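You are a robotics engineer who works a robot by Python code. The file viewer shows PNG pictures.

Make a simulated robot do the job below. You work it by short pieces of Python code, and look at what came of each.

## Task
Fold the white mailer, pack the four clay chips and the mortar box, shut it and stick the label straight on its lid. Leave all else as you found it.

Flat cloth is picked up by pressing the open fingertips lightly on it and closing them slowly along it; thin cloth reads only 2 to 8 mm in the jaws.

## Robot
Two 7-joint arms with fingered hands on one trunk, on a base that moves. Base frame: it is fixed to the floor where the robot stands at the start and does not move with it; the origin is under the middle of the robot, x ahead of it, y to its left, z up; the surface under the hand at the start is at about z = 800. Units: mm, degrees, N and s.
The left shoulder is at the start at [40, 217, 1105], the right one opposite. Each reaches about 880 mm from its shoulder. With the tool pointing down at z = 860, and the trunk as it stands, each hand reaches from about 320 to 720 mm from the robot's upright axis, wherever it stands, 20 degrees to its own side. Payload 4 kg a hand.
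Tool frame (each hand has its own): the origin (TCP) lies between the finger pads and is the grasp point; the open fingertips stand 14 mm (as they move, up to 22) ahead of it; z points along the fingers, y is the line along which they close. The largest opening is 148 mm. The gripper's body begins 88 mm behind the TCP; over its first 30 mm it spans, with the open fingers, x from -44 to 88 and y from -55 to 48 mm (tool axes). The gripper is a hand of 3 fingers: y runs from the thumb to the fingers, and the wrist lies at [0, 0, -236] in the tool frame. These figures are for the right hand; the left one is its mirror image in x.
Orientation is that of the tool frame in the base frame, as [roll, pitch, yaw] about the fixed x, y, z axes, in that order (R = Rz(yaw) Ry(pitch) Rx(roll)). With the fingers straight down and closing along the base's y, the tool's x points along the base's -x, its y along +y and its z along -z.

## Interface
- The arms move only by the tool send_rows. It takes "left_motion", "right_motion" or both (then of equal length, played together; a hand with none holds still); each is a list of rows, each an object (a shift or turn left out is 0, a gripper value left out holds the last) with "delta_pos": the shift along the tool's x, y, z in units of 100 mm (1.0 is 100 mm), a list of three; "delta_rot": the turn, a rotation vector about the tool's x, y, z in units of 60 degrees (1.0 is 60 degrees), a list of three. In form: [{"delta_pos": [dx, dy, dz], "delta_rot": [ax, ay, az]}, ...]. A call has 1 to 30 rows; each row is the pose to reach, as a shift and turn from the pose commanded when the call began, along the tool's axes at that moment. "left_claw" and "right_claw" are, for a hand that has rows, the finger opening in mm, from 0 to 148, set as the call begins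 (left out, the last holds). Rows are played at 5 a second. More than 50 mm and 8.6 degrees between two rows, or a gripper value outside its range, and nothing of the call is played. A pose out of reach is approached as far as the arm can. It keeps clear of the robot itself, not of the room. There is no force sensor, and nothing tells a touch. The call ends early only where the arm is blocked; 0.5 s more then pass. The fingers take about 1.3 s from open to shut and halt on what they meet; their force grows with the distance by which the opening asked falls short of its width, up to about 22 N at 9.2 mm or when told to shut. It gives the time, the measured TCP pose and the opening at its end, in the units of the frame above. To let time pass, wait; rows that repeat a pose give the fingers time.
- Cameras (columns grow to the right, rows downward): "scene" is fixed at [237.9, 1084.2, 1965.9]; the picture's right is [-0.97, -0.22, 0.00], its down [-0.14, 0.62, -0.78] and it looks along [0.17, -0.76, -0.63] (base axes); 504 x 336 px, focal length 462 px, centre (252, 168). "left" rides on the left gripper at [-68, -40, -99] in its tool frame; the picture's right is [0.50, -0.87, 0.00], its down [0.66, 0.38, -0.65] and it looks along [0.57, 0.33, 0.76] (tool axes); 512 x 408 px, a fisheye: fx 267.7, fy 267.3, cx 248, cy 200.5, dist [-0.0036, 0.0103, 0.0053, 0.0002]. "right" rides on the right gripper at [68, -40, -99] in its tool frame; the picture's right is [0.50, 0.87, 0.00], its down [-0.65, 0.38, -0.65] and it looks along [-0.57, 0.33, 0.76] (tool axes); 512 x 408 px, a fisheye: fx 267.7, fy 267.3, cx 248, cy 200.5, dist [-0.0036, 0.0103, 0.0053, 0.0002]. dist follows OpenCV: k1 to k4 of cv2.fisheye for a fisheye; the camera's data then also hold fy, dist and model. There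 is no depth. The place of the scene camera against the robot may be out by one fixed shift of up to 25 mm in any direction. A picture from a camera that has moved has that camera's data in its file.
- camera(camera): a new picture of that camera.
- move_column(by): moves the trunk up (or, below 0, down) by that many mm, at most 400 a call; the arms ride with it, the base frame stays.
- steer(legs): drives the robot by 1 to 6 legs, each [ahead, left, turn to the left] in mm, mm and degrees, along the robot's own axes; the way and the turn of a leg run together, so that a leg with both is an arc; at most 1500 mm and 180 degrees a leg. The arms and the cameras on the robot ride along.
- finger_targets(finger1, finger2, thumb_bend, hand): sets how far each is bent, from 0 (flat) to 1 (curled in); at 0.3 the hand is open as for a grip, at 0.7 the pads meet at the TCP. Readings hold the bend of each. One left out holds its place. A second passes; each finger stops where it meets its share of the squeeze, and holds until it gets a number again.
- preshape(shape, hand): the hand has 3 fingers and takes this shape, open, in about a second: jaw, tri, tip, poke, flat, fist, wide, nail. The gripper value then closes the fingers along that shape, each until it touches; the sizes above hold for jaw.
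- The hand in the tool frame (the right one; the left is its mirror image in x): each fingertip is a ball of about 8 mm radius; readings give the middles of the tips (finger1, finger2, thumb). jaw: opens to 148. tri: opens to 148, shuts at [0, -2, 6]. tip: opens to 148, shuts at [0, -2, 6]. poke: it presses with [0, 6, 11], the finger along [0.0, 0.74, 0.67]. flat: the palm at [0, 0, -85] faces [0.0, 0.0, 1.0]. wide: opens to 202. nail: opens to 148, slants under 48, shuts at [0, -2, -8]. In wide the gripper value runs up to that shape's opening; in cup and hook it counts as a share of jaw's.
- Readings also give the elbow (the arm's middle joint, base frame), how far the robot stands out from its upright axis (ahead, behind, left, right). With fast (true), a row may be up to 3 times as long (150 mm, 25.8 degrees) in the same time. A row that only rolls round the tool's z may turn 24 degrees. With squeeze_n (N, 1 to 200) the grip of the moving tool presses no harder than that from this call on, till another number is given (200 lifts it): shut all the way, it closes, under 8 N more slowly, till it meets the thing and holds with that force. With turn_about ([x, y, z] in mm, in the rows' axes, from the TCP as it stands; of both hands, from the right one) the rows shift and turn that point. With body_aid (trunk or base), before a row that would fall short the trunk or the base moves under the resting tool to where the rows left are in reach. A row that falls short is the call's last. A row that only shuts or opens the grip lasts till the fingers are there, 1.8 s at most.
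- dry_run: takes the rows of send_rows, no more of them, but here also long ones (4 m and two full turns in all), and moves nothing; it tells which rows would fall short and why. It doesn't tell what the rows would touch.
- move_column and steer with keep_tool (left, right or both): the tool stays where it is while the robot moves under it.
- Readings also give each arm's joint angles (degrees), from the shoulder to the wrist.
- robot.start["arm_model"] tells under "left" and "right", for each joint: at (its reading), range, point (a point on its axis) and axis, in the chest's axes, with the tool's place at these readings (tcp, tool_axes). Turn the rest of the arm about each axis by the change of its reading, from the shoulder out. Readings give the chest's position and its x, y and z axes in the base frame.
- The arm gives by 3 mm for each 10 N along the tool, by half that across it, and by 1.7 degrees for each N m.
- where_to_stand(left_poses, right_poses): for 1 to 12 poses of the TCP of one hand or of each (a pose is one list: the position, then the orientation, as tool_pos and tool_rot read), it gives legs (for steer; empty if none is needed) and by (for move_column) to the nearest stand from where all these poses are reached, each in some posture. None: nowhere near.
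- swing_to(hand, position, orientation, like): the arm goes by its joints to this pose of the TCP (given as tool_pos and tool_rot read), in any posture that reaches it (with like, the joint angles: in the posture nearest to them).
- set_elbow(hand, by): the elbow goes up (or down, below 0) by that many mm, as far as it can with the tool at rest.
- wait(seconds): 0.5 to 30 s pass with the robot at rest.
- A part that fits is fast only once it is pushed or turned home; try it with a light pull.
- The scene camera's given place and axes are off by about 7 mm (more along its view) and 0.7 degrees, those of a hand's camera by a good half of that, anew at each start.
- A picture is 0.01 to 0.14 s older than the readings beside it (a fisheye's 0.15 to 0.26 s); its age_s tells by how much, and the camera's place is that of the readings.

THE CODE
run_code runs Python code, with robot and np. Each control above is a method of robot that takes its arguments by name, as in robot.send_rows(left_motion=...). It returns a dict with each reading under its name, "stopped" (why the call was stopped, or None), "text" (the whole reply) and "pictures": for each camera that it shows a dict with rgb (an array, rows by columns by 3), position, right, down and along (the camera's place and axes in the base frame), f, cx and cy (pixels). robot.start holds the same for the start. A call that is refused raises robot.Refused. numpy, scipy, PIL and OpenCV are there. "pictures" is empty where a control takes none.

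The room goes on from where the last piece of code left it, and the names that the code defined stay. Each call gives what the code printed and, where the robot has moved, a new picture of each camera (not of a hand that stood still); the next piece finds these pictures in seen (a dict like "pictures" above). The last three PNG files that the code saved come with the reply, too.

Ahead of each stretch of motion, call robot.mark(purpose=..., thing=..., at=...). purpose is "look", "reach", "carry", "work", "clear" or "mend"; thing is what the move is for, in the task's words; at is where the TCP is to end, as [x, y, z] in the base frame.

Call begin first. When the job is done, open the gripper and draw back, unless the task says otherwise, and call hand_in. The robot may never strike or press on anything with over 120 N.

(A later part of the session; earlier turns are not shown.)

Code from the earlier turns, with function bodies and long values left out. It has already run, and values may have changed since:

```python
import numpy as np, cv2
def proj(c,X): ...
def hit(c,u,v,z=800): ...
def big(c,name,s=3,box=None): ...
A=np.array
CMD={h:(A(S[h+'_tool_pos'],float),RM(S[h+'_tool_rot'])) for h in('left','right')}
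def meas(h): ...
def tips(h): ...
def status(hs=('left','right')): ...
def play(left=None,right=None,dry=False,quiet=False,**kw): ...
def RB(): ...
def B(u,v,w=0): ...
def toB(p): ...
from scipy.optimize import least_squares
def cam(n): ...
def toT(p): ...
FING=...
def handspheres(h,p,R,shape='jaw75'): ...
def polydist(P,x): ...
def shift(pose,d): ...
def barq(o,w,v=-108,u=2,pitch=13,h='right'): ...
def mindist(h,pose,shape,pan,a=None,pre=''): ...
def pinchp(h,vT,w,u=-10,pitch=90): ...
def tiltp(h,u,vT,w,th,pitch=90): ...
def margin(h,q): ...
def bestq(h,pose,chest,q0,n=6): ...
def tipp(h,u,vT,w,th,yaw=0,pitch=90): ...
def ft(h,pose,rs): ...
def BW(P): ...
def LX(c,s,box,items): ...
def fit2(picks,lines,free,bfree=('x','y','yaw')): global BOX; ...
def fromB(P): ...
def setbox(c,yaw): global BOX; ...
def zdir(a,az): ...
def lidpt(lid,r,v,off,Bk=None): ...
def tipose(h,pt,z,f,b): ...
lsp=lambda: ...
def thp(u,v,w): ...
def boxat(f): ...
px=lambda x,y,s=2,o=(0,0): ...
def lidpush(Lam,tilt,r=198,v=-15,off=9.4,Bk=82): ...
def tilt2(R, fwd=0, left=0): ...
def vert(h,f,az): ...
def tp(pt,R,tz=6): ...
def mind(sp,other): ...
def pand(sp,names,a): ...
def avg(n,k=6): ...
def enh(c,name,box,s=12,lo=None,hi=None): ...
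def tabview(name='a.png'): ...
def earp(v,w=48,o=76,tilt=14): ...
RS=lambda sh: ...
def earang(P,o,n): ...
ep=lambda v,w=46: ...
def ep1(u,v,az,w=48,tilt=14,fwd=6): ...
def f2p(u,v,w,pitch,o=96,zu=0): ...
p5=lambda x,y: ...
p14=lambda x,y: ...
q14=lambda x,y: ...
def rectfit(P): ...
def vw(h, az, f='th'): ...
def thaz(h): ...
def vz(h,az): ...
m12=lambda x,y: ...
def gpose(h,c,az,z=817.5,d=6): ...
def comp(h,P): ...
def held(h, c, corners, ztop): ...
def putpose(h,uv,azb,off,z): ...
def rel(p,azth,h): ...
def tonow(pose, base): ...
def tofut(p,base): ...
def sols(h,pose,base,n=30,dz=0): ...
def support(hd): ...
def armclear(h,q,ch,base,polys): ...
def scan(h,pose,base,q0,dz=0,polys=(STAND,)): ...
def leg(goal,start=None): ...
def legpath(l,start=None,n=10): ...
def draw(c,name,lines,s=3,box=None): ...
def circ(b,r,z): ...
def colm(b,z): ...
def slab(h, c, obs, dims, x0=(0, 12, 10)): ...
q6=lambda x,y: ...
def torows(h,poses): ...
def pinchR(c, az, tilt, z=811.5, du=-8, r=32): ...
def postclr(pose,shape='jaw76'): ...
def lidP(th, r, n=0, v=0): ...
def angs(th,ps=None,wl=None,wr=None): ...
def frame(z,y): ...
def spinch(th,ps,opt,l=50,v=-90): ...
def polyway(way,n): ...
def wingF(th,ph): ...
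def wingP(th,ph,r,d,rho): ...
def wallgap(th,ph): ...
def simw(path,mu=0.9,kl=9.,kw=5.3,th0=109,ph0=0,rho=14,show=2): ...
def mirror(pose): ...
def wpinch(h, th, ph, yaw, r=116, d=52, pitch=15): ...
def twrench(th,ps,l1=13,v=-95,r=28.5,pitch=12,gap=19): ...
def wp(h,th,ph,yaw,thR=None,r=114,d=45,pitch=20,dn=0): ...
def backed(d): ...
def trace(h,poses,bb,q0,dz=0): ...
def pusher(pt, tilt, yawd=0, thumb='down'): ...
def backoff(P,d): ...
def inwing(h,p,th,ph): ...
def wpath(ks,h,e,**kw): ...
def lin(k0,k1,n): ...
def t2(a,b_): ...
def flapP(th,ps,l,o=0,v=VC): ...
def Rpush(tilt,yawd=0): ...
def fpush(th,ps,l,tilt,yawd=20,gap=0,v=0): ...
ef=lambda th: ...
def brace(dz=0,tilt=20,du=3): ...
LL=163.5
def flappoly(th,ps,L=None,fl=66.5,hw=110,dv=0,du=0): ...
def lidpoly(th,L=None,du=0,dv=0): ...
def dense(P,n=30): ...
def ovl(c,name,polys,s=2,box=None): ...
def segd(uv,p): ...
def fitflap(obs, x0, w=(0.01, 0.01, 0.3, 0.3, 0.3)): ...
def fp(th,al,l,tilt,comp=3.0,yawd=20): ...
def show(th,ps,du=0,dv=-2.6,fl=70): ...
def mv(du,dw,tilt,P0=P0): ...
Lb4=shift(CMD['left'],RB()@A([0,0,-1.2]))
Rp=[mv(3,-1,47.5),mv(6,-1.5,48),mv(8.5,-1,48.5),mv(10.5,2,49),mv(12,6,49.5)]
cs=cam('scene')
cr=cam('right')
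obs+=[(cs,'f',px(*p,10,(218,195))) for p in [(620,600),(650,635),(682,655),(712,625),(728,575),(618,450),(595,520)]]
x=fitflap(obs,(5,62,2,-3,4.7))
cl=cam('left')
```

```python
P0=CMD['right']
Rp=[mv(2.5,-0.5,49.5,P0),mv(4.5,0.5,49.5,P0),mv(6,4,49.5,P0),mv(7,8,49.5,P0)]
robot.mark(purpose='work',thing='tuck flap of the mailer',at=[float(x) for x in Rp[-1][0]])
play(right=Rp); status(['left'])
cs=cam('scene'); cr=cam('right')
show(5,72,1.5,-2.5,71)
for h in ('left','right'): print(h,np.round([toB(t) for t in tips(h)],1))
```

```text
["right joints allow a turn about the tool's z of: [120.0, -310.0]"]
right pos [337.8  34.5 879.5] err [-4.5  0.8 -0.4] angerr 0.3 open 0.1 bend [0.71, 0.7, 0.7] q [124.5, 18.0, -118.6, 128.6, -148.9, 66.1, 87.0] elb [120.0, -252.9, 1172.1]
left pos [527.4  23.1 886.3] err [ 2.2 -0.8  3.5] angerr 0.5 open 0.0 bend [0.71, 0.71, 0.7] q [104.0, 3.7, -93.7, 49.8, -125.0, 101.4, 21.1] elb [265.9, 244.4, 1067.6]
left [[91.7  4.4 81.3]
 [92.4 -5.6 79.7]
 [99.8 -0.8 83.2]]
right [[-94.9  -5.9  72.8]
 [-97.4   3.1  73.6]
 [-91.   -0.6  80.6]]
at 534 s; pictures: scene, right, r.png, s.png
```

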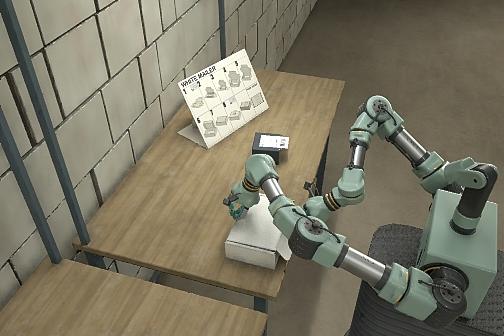

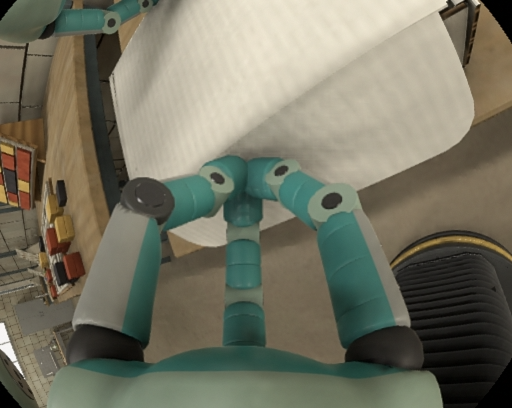

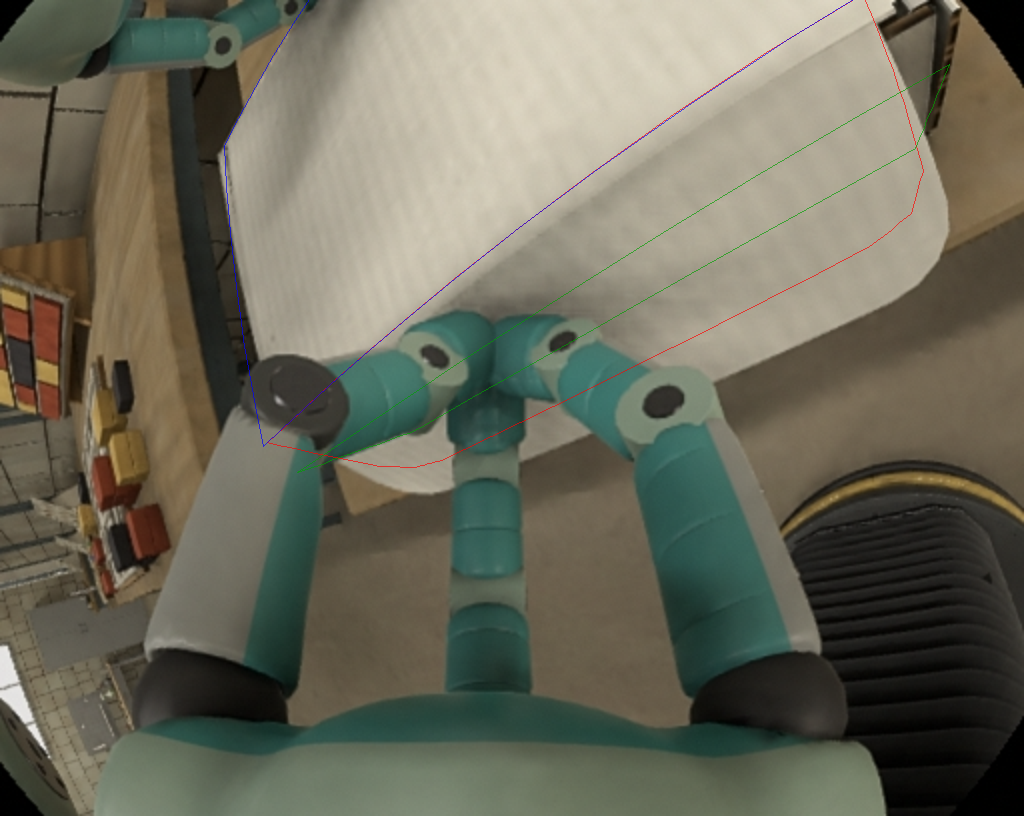

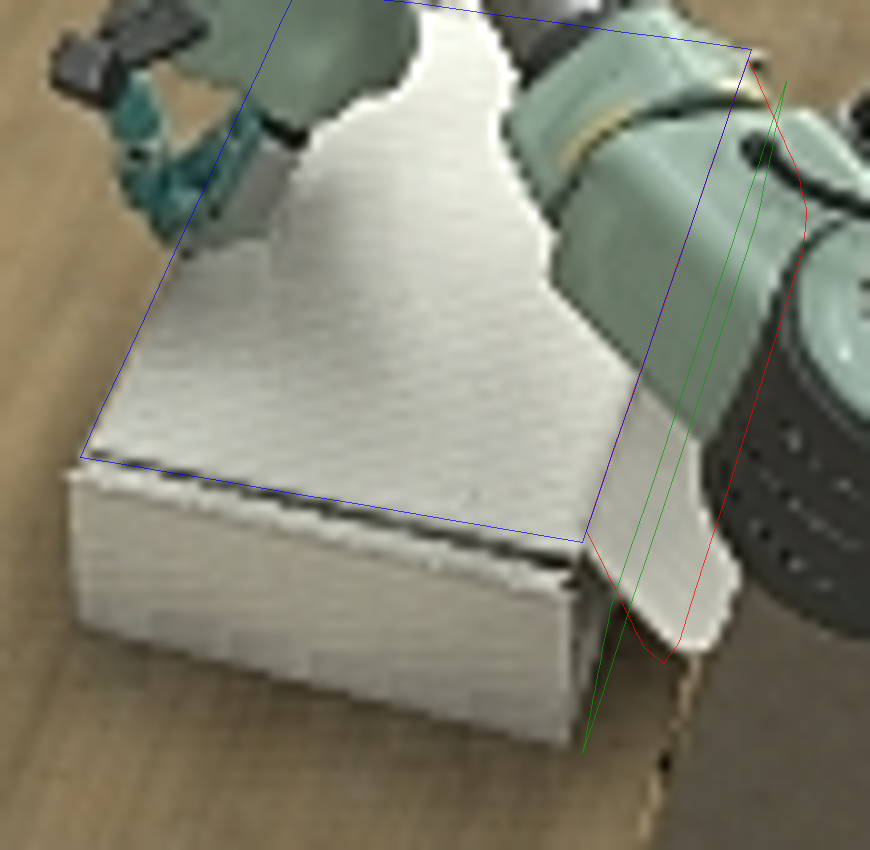

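```python
P0=CMD['right']
Rp=[mv(-10,0,49.5,P0),mv(-24,-1,50,P0),mv(-42,-4,50,P0),mv(-62,-8,50,P0)]
Lb5=shift(CMD['left'],[0,0,1.5])
play(right=Rp,dry=True)
robot.mark(purpose='mend',thing='tuck flap of the mailer',at=[float(x) for x in Rp[-1][0]])
play(left=[Lb5],right=Rp)
cs=cam('scene'); cr=cam('right')
show(5,36,1.5,-2.5,71)
for h in ('left','right'): print(h,np.round([toB(t) for t in tips(h)],1))
```

```text
every row is in reach
right fingertips at the last pose, as now bent (base frame): [[284.0, 38.0, 864.0], [282.0, 47.0, 865.0], [289.0, 42.0, 872.0]]
["left joints allow a turn about the tool's z of: [190.0, -160.0]", "right joints allow a turn about the tool's z of: [110.0, -300.0]"]
left pos [527.4  23.1 886.1] err [ 2.2 -0.8  1.8] angerr 0.3 open 0.0 bend [0.71, 0.71, 0.7] q [104.2, 3.8, -93.7, 50.2, -124.9, 101.7, 21.1] elb [268.1, 245.9, 1071.6]
right pos [281.4  38.2 871.9] err [ 1.  -0.1  0. ] angerr 0.3 open 0.1 bend [0.71, 0.7, 0.7] q [125.8, 16.4, -117.5, 140.7, -156.5, 77.2, 94.7] elb [119.4, -241.2, 1179.4]
left [[91.2  4.9 80.9]
 [90.5 -5.3 80. ]
 [99.8 -0.8 82.9]]
right [[-150.9   -6.6   65.5]
 [-153.9    2.7   66.1]
 [-147.5   -1.1   73.1]]
at 535 s; pictures: scene, right, r.png, s.png
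```

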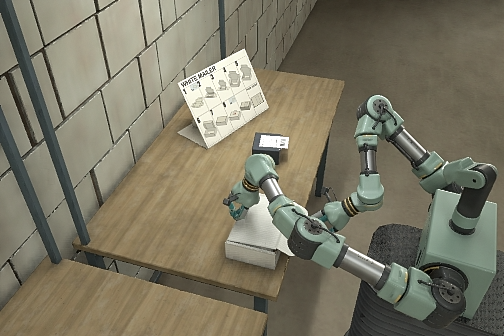

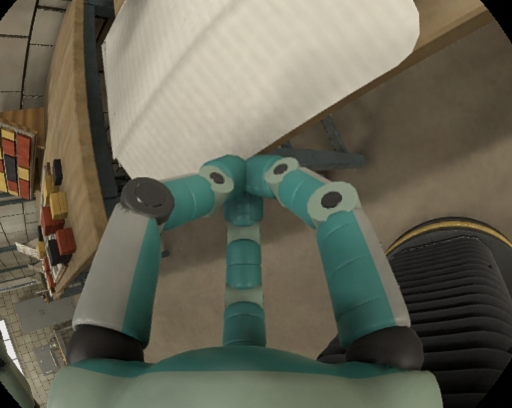

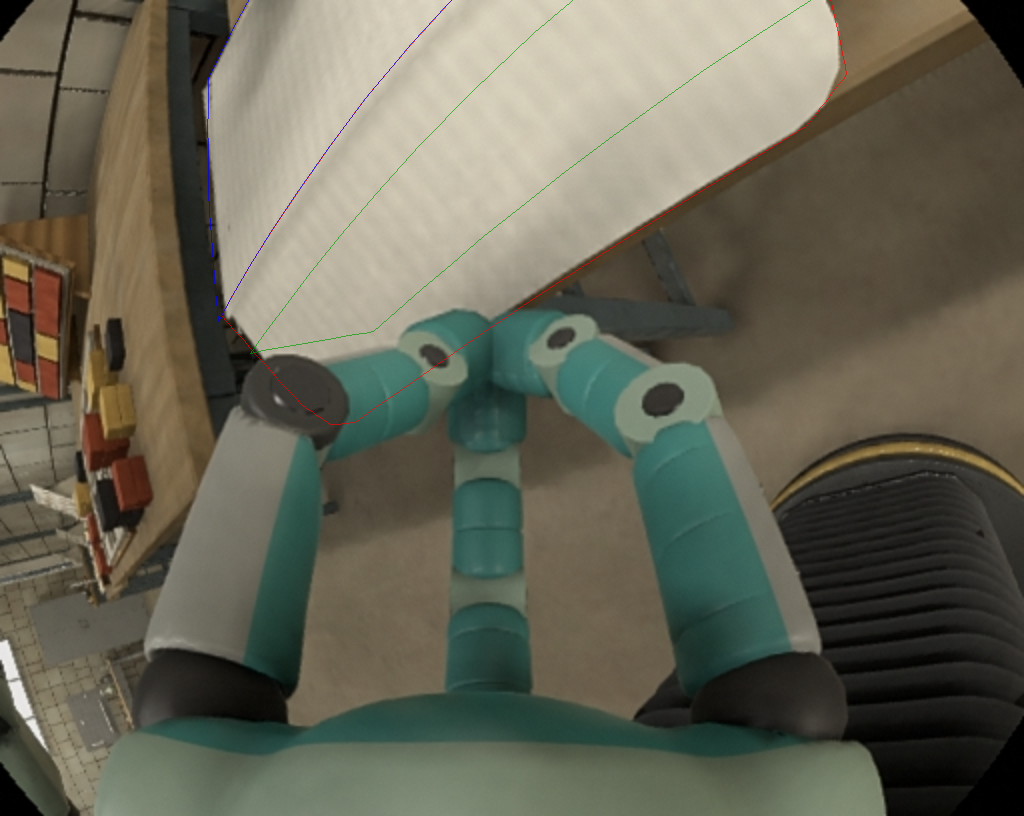

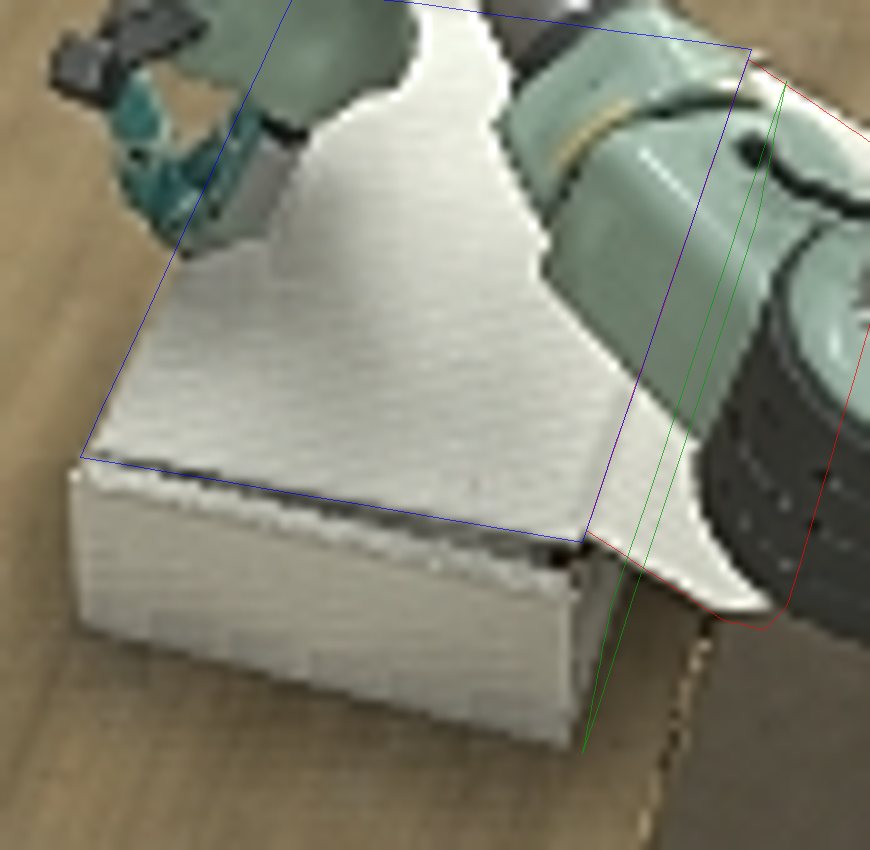

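```python
obs=[(cr,'f',px(*p)) for p in [(520,305),(600,253),(700,190),(790,133),(822,107),(840,65),(829,5),(245,335),(258,352)]]
obs+=[(cr,'l',px(*p)) for p in [(224,300),(214,220),(209,140),(228,42),(248,2)]]
obs+=[(cs,'f',px(*p,10,(218,195))) for p in [(640,565),(690,595),(725,610),(760,607),(610,450),(590,515)]]
x=fitflap(obs,(5,35,1.5,-2.5,4.7)); X0=x
cl=cam('left')
ovl(cl,'l.png',[lidpoly(x[0],du=x[2],dv=0)]); big(cl,'a.png',8,(40,0,140,80)); big(cl,'b.png',8,(240,220,340,340))
print(np.round(A(FING['jaw90']),1),np.round(A(FING['jaw0']),1))
def hclear(h,pose,shape,polys,lim=8):
    res={}
    for n,P in polys.items():
        W=BW(A(P,float))
        for m,c,r in handspheres(h,*pose,shape):
            d=polydist(W,c)-r-0.9
            if d<lim and d<res.get((m,n),1e9): res[(m,n)]=d
    for m,c,r in handspheres(h,*pose,shape):
        t=toT(c); d=np.hypot(max(0,-270-t[0]),max(0,c[2]-799.5))-r
        if d<lim and d<res.get((m,'table'),1e9): res[(m,'table')]=d
    return ' '.join('%s/%s:%.0f'%(*k,v) for k,v in sorted(res.items(),key=lambda kv:kv[1]))
def PO(th,ps,du=1.5): return dict(flap=flappoly(th,ps,fl=71,du=du),lid=lidpoly(th,du=du),F=[[-85,-122,72],[-85,122,72],[-79,122,0],[-79,-122,0]])
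def hook(u,w,tilt,yawd,shape='jaw90',v=0):
    R=Rpush(tilt,yawd); sp={m:c for m,c,r in handspheres('right',np.zeros(3),R,shape)}
    t=RB().T@sp['f1tip']; return (B(u-t[0],v,w-t[2]),R)
for yawd in (20,10):
    P=hook(-120,35,52,yawd); print(yawd,np.round(toB(P[0]),1),{m:np.round(toB(c)) for m,c,r in handspheres('right',*P,'jaw90') if 'tip' in m}); print(hclear('right',P,'jaw90',PO(x[0],x[1])))
    play(right=[hook(-150,35,52,yawd),P,hook(-112,140,48,yawd)],dry=True)
```

```text
[ 3.7 30.4  2.2 -2.   2.4] [0.5 0.1 0.3 0.4 1.7 1.2 0.1 0.1 0.1 0.4 0.3 0.3 0.8 0.4 0.6 0.5 1.  1.8 0.4 0.2]
[[ 35.  -88. ]
 [ 66.3 -44.3]
 [ 58.9 -13. ]
 [ 52.5   6. ]] [[ 35. -88.]
 [ 50. -37.]
 [ 24.  -8.]
 [  8.   6.]]
20 [-124.8    0.    59.4] {'f1tip': array([-120.,  -47.,   35.]), 'f2tip': array([-151.,   39.,   35.]), 'thtip': array([-90.,  13.,  97.])}
f11/flap:-6 f12/flap:-0
every row is in reach
right fingertips at the last pose, as now bent (base frame): [[325.0, 38.0, 957.0], [322.0, 48.0, 957.0], [329.0, 43.0, 964.0]]
10 [-116.6    0.    59.4] {'f1tip': array([-120.,  -47.,   35.]), 'f2tip': array([-136.,   43.,   35.]), 'thtip': array([-80.,   6.,  97.])}
f11/flap:-5 f12/flap:-1 f22/flap:5 thtip/flap:5 thtip/lid:5 f2tip/flap:8
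every row is in reach
right fingertips at the last pose, as now bent (base frame): [[333.0, 37.0, 957.0], [332.0, 47.0, 957.0], [338.0, 41.0, 964.0]]
at 535 s; pictures: scene, l.png, a.png, b.png
```

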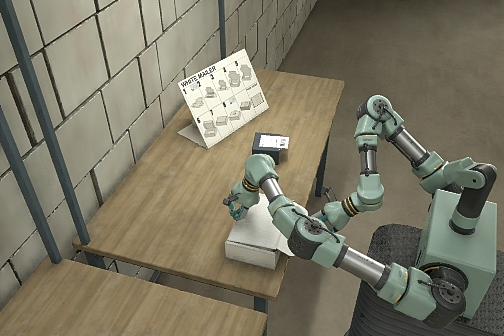

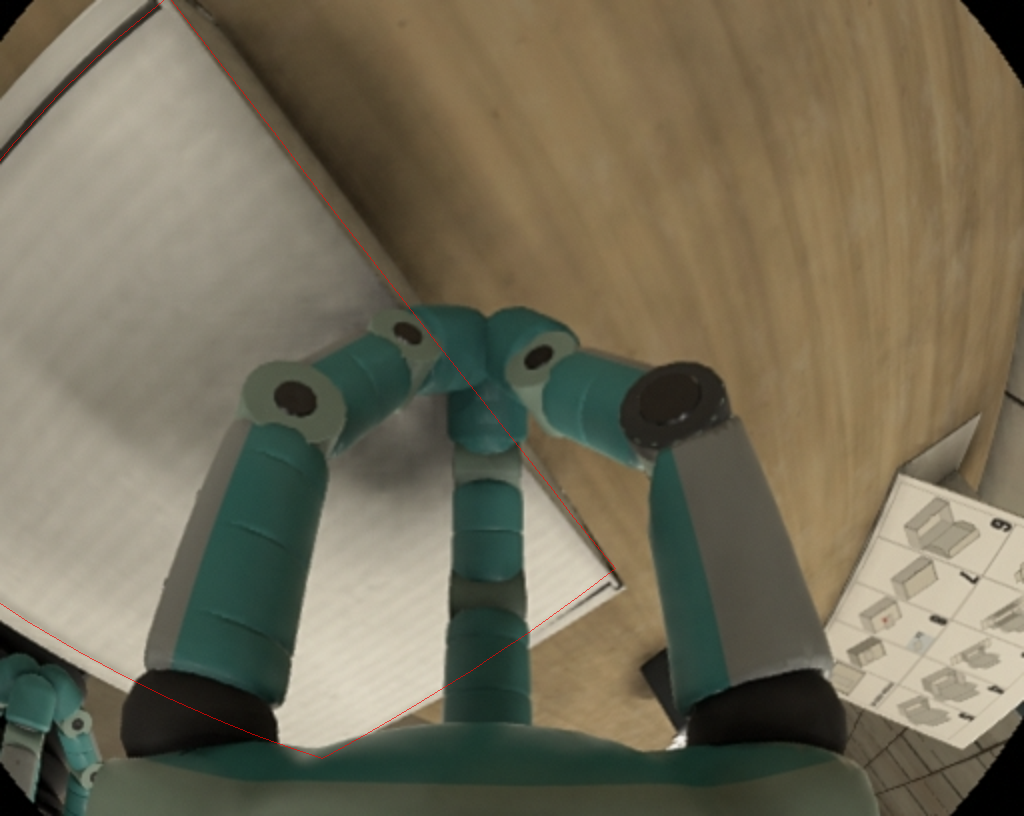

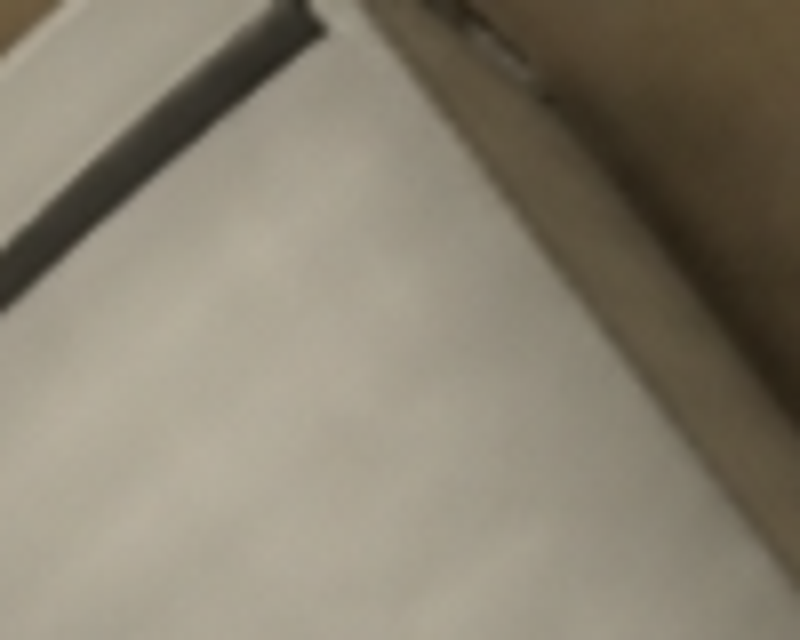

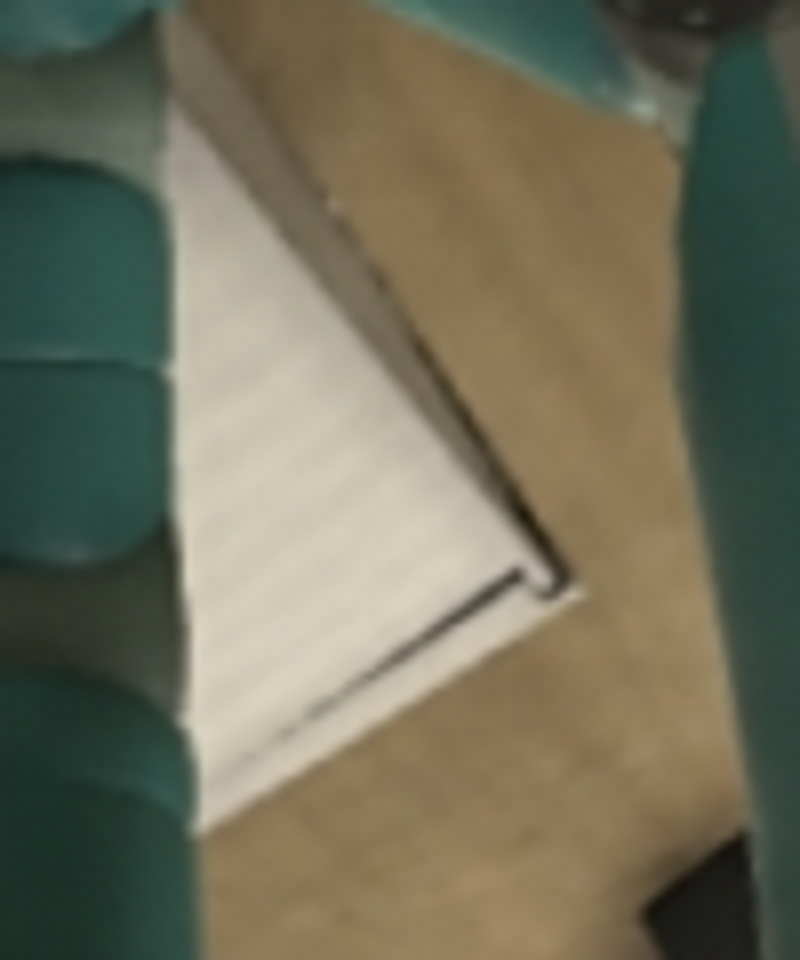

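```python
for th in (4,20,26,30,33): print(th,hclear('left',meas('left'),'jaw0',PO(th,30),lim=6))
def edge(th,ps,fl=69,du=2):
    P=flappoly(th,ps,fl=fl,du=du); return P[3][[0,2]]
sh='jaw96'
H=[hook(-160,50,51,17,sh),hook(-160,40,52,13,sh),hook(-157,34,53,10,sh),hook(-150,33,53,10,sh),hook(-136,33,53,10,sh),hook(-124,34,53,10,sh)]
for P in H: print(np.round(toB(P[0]),1),hclear('right',P,sh,PO(3.7,30.4,2)),'| shut:',hclear('right',P,'jaw0',PO(3.7,30.4,2)),'| half:',hclear('right',P,'jaw50',PO(3.7,30.4,2)))
U=[]
for th in (6,10,15,20,24.5,28):
    e=edge(th,25); U.append(hook(e[0]+13,e[1]-18.5,53,10,sh)); print(th,np.round(e,1),np.round(toB(U[-1][0]),1),hclear('right',U[-1],sh,PO(th,25,2)))
play(right=H+U,dry=True)
oth=handspheres('left',*meas('left'),'jaw0')
print(min((np.linalg.norm(c-c2)-r-r2,m,m2) for m,c,r in handspheres('right',*U[-1],sh) for m2,c2,r2 in oth))
```

```text
4 f1tip/lid:-3 f2tip/lid:-3 f12/lid:-1 f22/lid:-1
20 f1tip/lid:-3 f2tip/lid:-3 f12/lid:-2 f22/lid:-2 f11/lid:4 f21/lid:5
26 f1tip/lid:-3 f2tip/lid:-3 f12/lid:-2 f22/lid:-2 f11/lid:2 f21/lid:2
30 f1tip/lid:-3 f2tip/lid:-3 f12/lid:-3 f22/lid:-3 f11/lid:0 f21/lid:1
33 f1tip/lid:-4 f2tip/lid:-3 f12/lid:-3 f22/lid:-3 f11/lid:-1 f21/lid:-1
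[-161.8   -0.    75.3]  | shut:  | half: 
[-158.8   -0.    65.6]  | shut:  | half: 
[-153.6   -0.    59.8]  | shut: f1tip/flap:3 thtip/flap:3 f2tip/flap:5 f12/flap:6 th2/flap:8 | half: 
[-146.6    0.    58.8]  | shut: f1tip/flap:-4 f2tip/flap:-2 thtip/flap:-1 f12/flap:-1 f22/flap:3 th2/flap:3 | half: f1tip/flap:4 f12/flap:6
[-132.6    0.    58.8] f12/flap:6 | shut: f12/flap:-9 f22/flap:-9 thtip/flap:-8 f2tip/flap:-6 f1tip/flap:-5 th2/flap:-3 f11/flap:1 | half: f12/flap:-2 f2tip/flap:2 f1tip/flap:2 f22/flap:3 thtip/flap:3 f11/flap:6
[-120.6    0.    59.8] f11/flap:-1 f12/flap:-0 f22/flap:8 | shut: f22/flap:-9 f12/flap:-9 th2/flap:-7 f11/flap:-7 thtip/flap:-7 f2tip/flap:-2 f21/flap:-1 f1tip/flap:-1 | half: f11/flap:-6 f12/flap:-6 f22/flap:-3 thtip/flap:-1 f2tip/flap:2 th2/flap:4 thtip/F:6 f1tip/flap:6
6 [-139.3   68.1] [-123.     0.    75.4] f11/flap:-2 f12/flap:-1 f22/flap:7
10 [-139.2   84. ] [-122.8   -0.    91.3] f11/flap:-2 f12/flap:-1 f22/flap:7
15 [-137.4  103.8] [-121.    -0.   111.1] f11/flap:-2 f12/flap:-1 f22/flap:8
20 [-133.9  123.4] [-117.5    0.   130.7] f11/flap:-2 f12/flap:-0 f22/flap:8
24.5 [-129.3  140.7] [-112.9   -0.   148. ] f11/flap:-2 f12/flap:-0 f22/flap:8
28 [-124.8  153.9] [-108.4   -0.   161.1] f11/flap:-2 f12/flap:-0 f22/flap:8
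every row is in reach
right fingertips at the last pose, as now bent (base frame): [[332.0, 37.0, 954.0], [331.0, 47.0, 954.0], [336.0, 41.0, 962.0]]
(np.float64(66.31599765928839), 'th2', 'wrist')
at 535 s; pictures: scene
```

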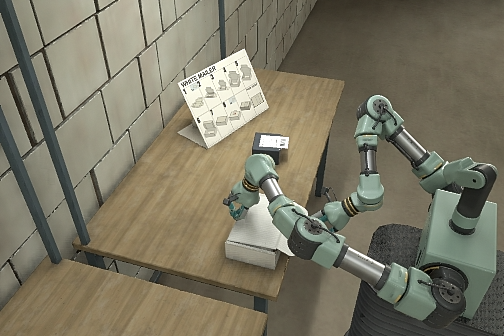

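```python
robot.mark(purpose='mend',thing='lid of the mailer',at=[float(x) for x in U[1][0]])
play(right=H+U[:2],right_claw=96); status(['left'])
cs=cam('scene'); cr=cam('right')
show(10,25,2,-2,69)
for h in ('right',): print(h,np.round([toB(t) for t in tips(h)],1))
```

```text
["right joints allow a turn about the tool's z of: [100.0, -320.0]"]
right pos [316.1  42.  890.4] err [ 2.7  2.3 -0.9] angerr 0.2 open 96.6 bend [0.44, 0.44, 0.44] q [127.0, 10.9, -116.5, 133.7, -153.8, 83.8, 96.9] elb [126.5, -206.1, 1191.2]
left pos [527.3  23.6 885.4] err [ 2.1 -0.3  1.1] angerr 0.2 open 0.0 bend [0.71, 0.71, 0.7] q [104.2, 3.7, -93.8, 50.1, -124.9, 101.7, 21.0] elb [268.7, 245.6, 1071.3]
right [[-124.5  -46.6   64. ]
 [-140.1   48.4   65.1]
 [ -82.6    8.4  130.2]]
at 537 s; pictures: scene, right, r.png, s.png
```

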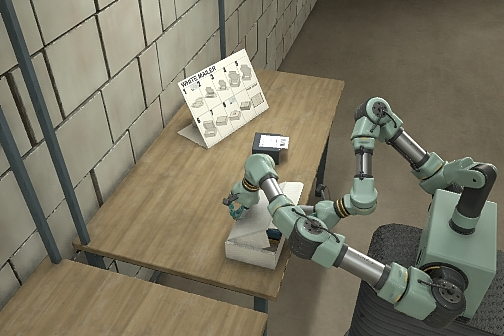

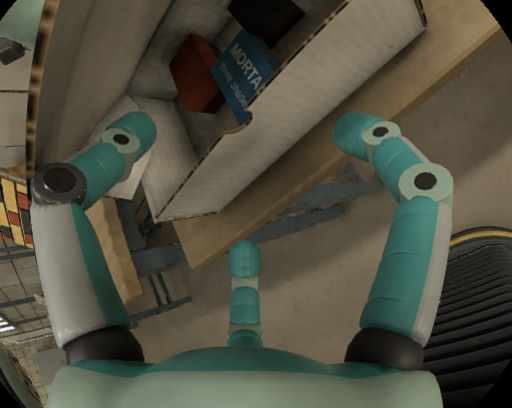

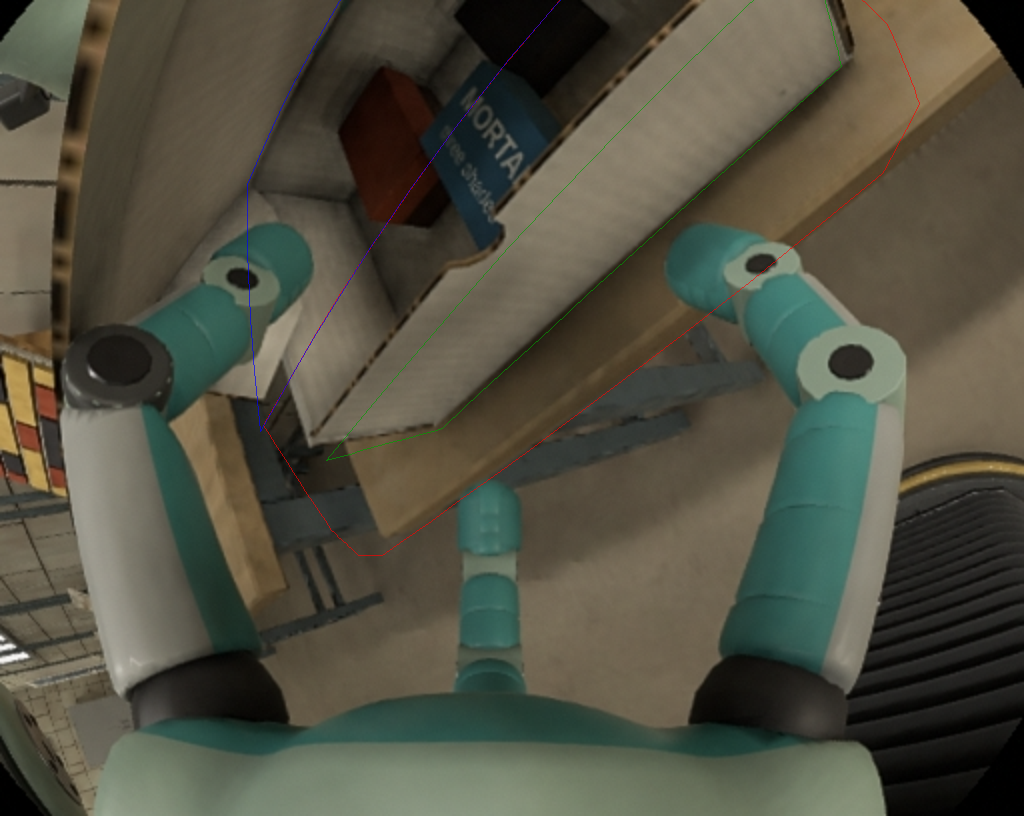

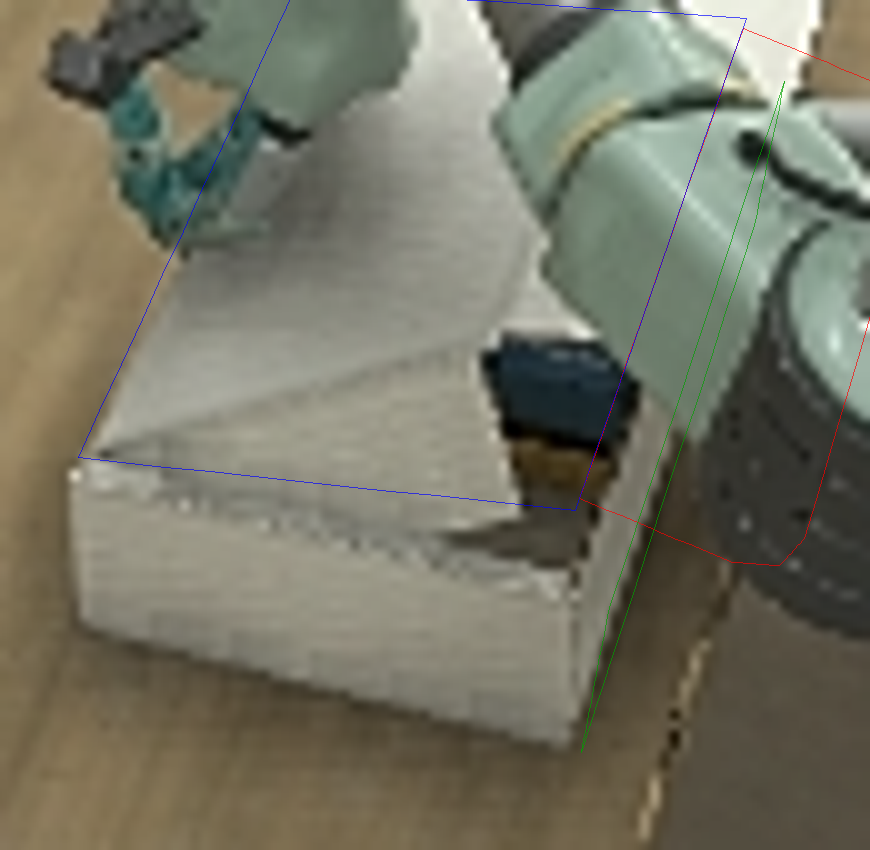

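```python
cl=cam('left'); big(cl,'l.png',2); enh(cs,'s.png',(215,165,345,280),8); big(cr,'r.png',2)
```

```text
at 537 s; pictures: l.png, s.png, r.png
```

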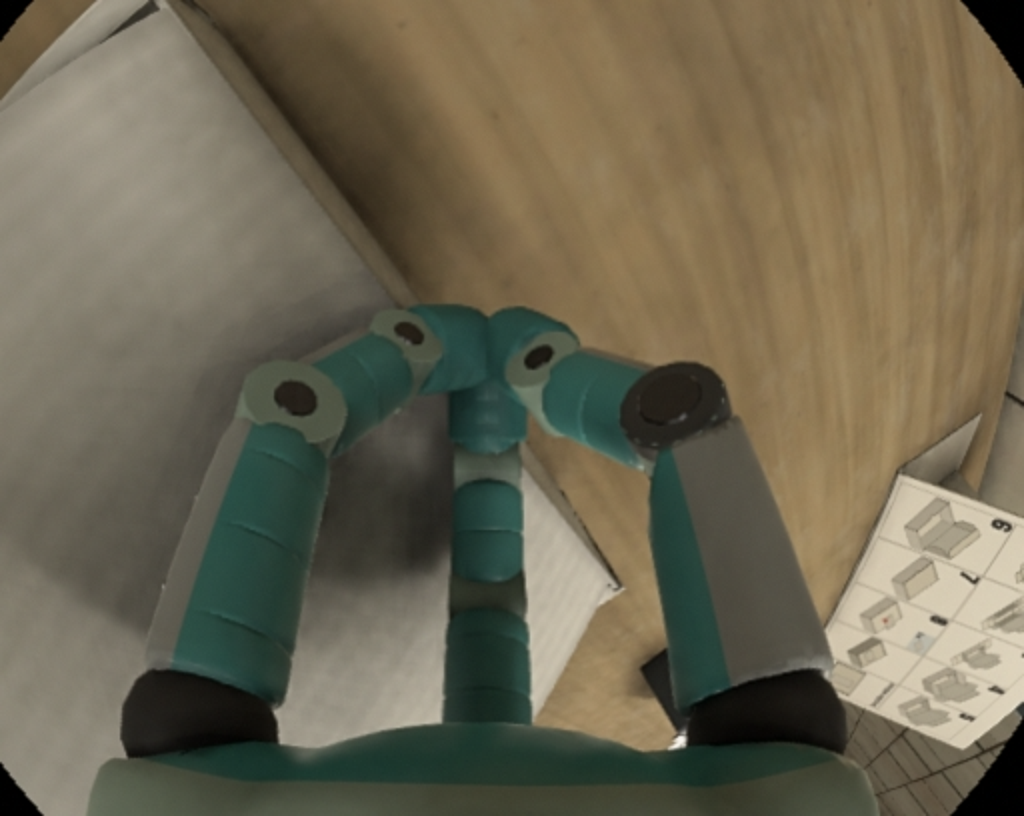

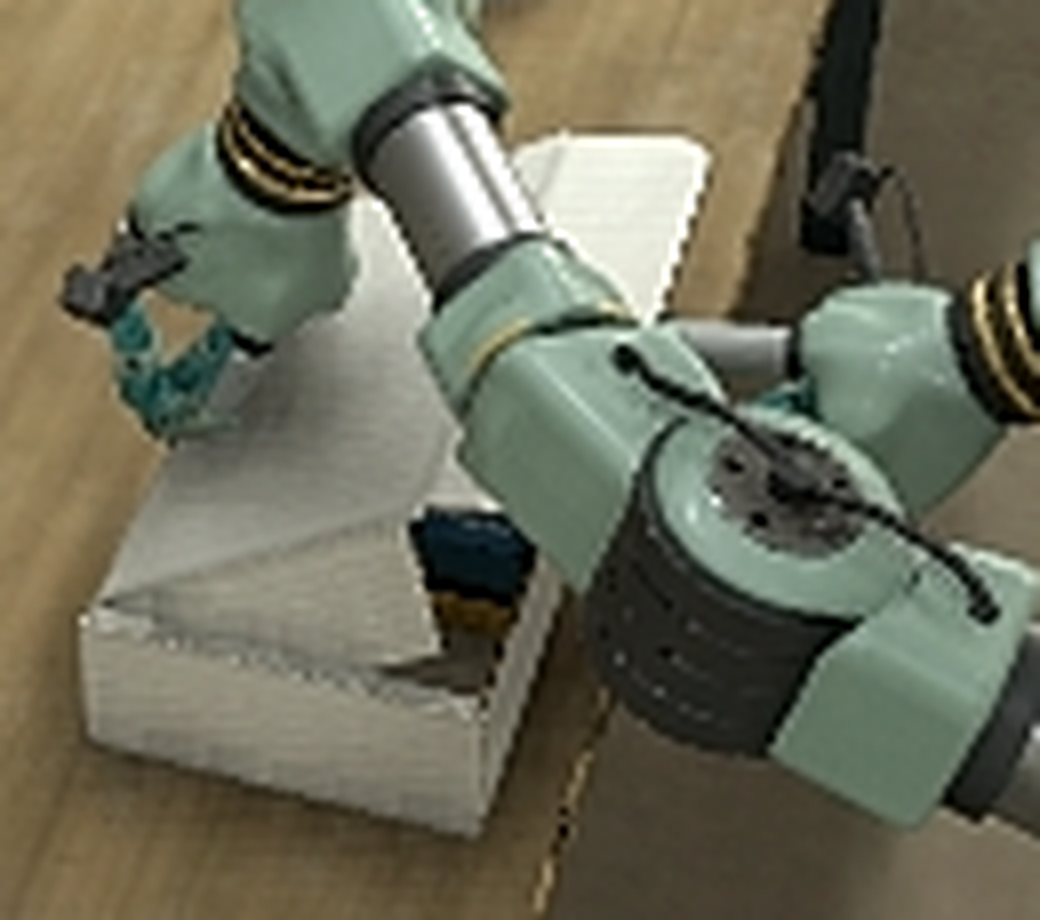

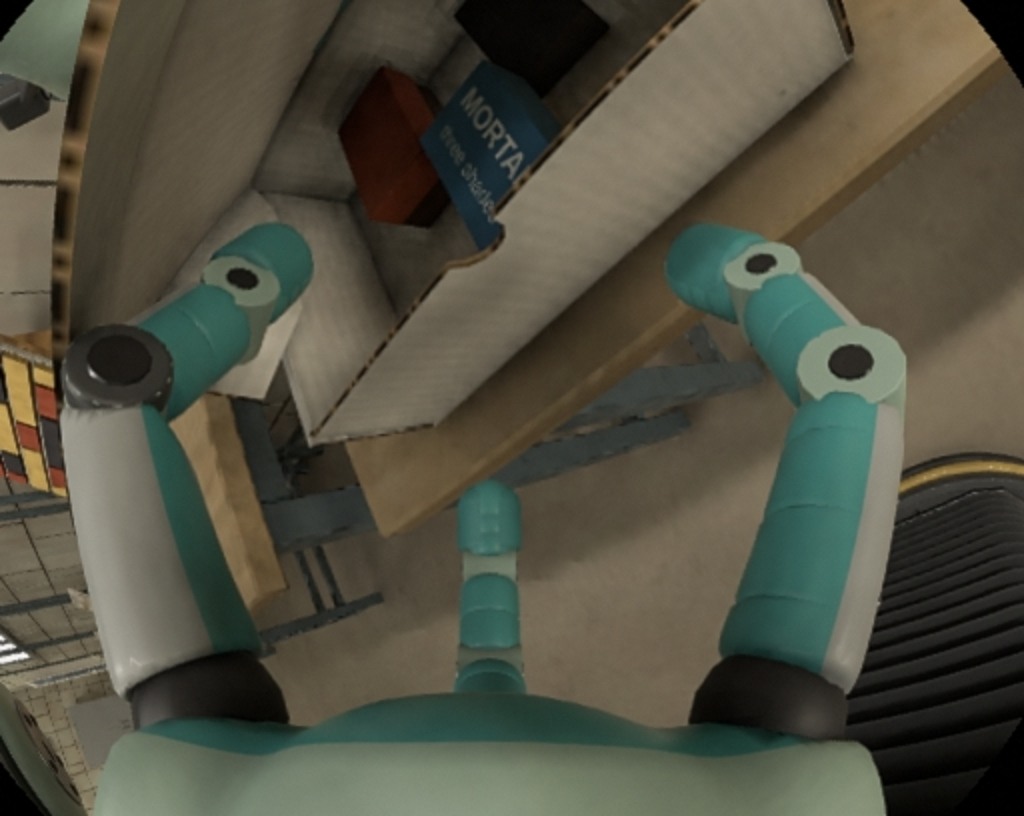

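```python
o8=(215,165)
obs=[(cr,'f',px(*p)) for p in [(84,5),(74,90),(60,190),(55,250),(56,320)]]
obs+=[(cl,'l',px(*p)) for p in [(5,108),(60,70),(110,38),(540,712),(570,655),(595,612),(200,60),(300,185)]]
obs+=[(cs,'f',px(*p,8,o8)) for p in [(600,133),(660,135),(700,143),(708,165),(690,230),(668,300),(450,508),(490,510),(552,175),(440,465)]]
obs+=[(cs,'l',px(*p,8,o8)) for p in [(200,578),(300,548),(380,520),(530,146)]]
x=fitflap(obs,(35,30,2,-2,3.5)); X1=x
Ps=[flappoly(x[0],x[1],fl=66.5+x[4],du=x[2],dv=x[3]),lidpoly(x[0],du=x[2],dv=x[3])]
ovl(cr,'r.png',Ps); ovl(cs,'s.png',Ps,8,(215,165,345,280))
for p in [(312,441),(380,352),(445,268),(497,218),(600,100),(700,2)]: print('F top',np.round(toB(hit(cr,*px(*p),872)),1))
for p in [(437,427),(600,272),(700,187),(850,58)]: print('F bot',np.round(toB(hit(cr,*px(*p),800)),1))
print(hclear('left',meas('left'),'jaw0',PO(x[0],x[1],x[2]),lim=6))
```

```text
[41.8 40.8 -0.5 -2.   7.1] [0.1 1.  0.7 1.  0.3 1.4 0.8 0.3 9.5 6.6 2.8 1.1 2.1 2.6 1.5 0.4 0.1 0.5 0.6 3.3 2.6 4.4 1.7 1.8 3.2 3.9 0.5]
F top [-73.2 128.3  72. ]
F top [-73.9  57.6  72. ]
F top [-73.3  12.8  72. ]
F top [-76.3 -12.5  72. ]
F top [-75.3 -57.2  72. ]
F top [-76.1 -93.8  72. ]
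F bot [-77.2 125.3   0. ]
F bot [-76.2   0.9   0. ]
F bot [-78.1 -52.2   0. ]
F bot [ -79.6 -126.6    0. ]
f11/lid:-4 f21/lid:-4 f12/lid:-4 f22/lid:-3 f1tip/lid:-3 f2tip/lid:-3 f10/lid:4 f20/lid:4
at 537 s; pictures: r.png, s.png
```

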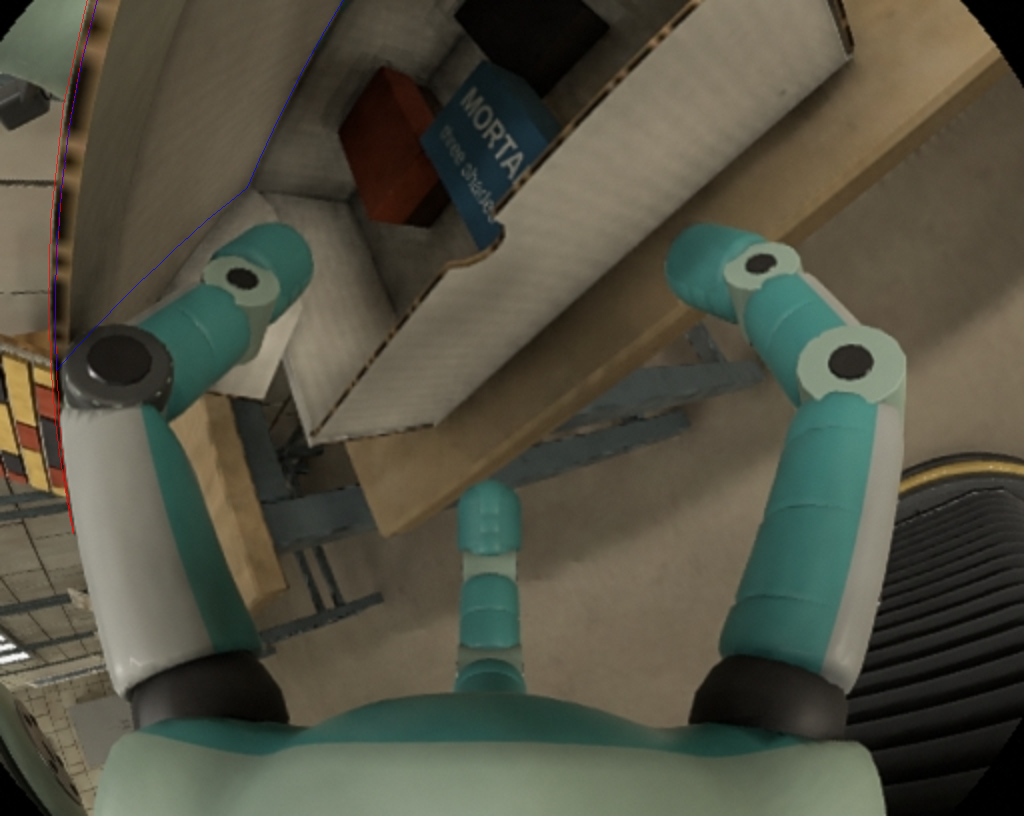

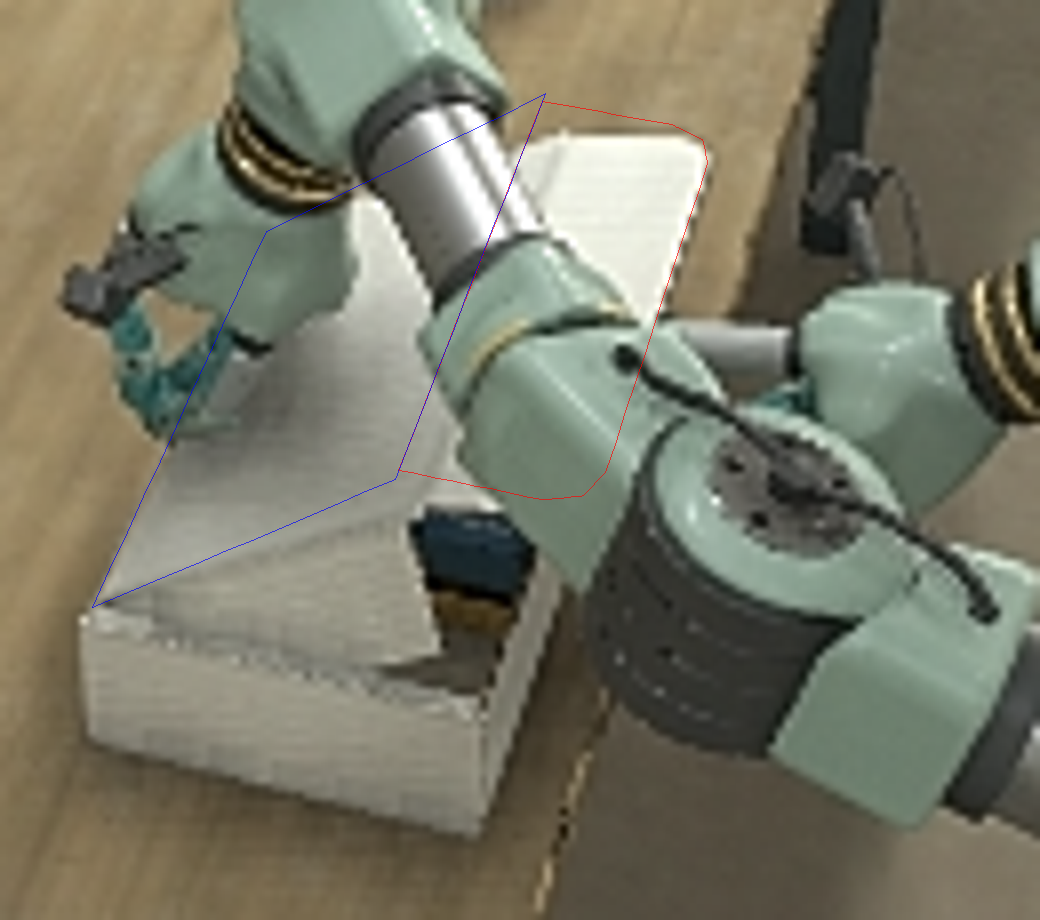

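```python
def parts(x):
    th,ps,du,dv,dfl,dL=x
    F=flappoly(th,ps,L=LL+dL,fl=66.5+dfl,du=du,dv=dv); Lp=lidpoly(th,L=LL+dL,du=du,dv=dv)
    ln=lambda P:np.concatenate([np.linspace(P[j],P[j+1],15) for j in range(len(P)-1)])
    return dict(tip=ln(F[1:7]),fR=ln(F[0:4]),fL=ln(F[4:8]),crease=ln(Lp[1:3]),lL=ln(Lp[0:2]),lR=ln(Lp[2:4]),hinge=ln(Lp[[0,3]]))
def fit3(obs,x0,w=(0.01,0.01,0.4,0.4,0.3,0.3)):
    x0=A(x0,float)
    def f(x):
        P=parts(x); return np.r_[[segd(proj(c,BW(P[k])),p)*wt for c,k,p,wt in obs],(x-x0)*A(w)]
    s=least_squares(f,x0,loss='soft_l1'); print(np.round(s.x,1),np.round(s.fun[:len(obs)],1)); return s.x
obs=[(cr,'tip',px(*p),1) for p in [(97,5),(85,90),(68,190),(62,250),(62,320)]]
obs+=[(cl,'lL',px(*p),.5) for p in [(5,108),(60,70),(110,38)]]+[(cl,'lR',px(*p),.5) for p in [(540,712),(570,655),(595,612)]]+[(cl,'hinge',px(*p),.5) for p in [(200,55),(300,180),(560,515)]]
obs+=[(cs,'fR',px(*p,8,o8),2) for p in [(600,133),(660,135),(700,143)]]+[(cs,'tip',px(*p,8,o8),2) for p in [(708,165),(690,230),(668,300)]]+[(cs,'fL',px(*p,8,o8),2) for p in [(450,508),(490,510)]]+[(cs,'crease',px(*p,8,o8),1) for p in [(552,175),(440,465)]]
obs+=[(cs,'lL',px(*p,8,o8),1) for p in [(200,578),(300,548),(380,520)]]+[(cs,'lR',px(530,146,8,o8),2)]
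x=fit3(obs,(35,27,1,-1,3,0)); X1=x
def show2(x,wall=-76.5):
    th,ps,du,dv,dfl,dL=x
    Ps=[flappoly(th,ps,L=LL+dL,fl=66.5+dfl,du=du,dv=dv),lidpoly(th,L=LL+dL,du=du,dv=dv),A([[wall,-122,73],[wall,122,73],[-77.5,122,0],[-77.5,-122,0]])]
    ovl(cr,'r.png',Ps); ovl(cs,'s.png',Ps,8,(215,165,345,280))
show2(x)
print(hclear('left',meas('left'),'jaw0',PO(x[0],x[1],x[2]),lim=6)); print(np.round(toB(cr['position']),1))
```

```text
[35.1 22.   0.5 -1.3 -0.3 -0.6] [3.  0.7 0.2 0.1 1.  0.4 0.1 0.2 0.7 1.  0.5 0.1 0.7 0.9 0.8 0.5 0.5 0.4 0.1 0.2 0.  0.  0.2 0.1 0.  0.2 0.9 1.2]
f1tip/lid:-4 f2tip/lid:-4 f12/lid:-3 f22/lid:-3 f11/lid:-2 f21/lid:-2
[-164.9  -75.8  182.9]
at 537 s; pictures: r.png, s.png
```

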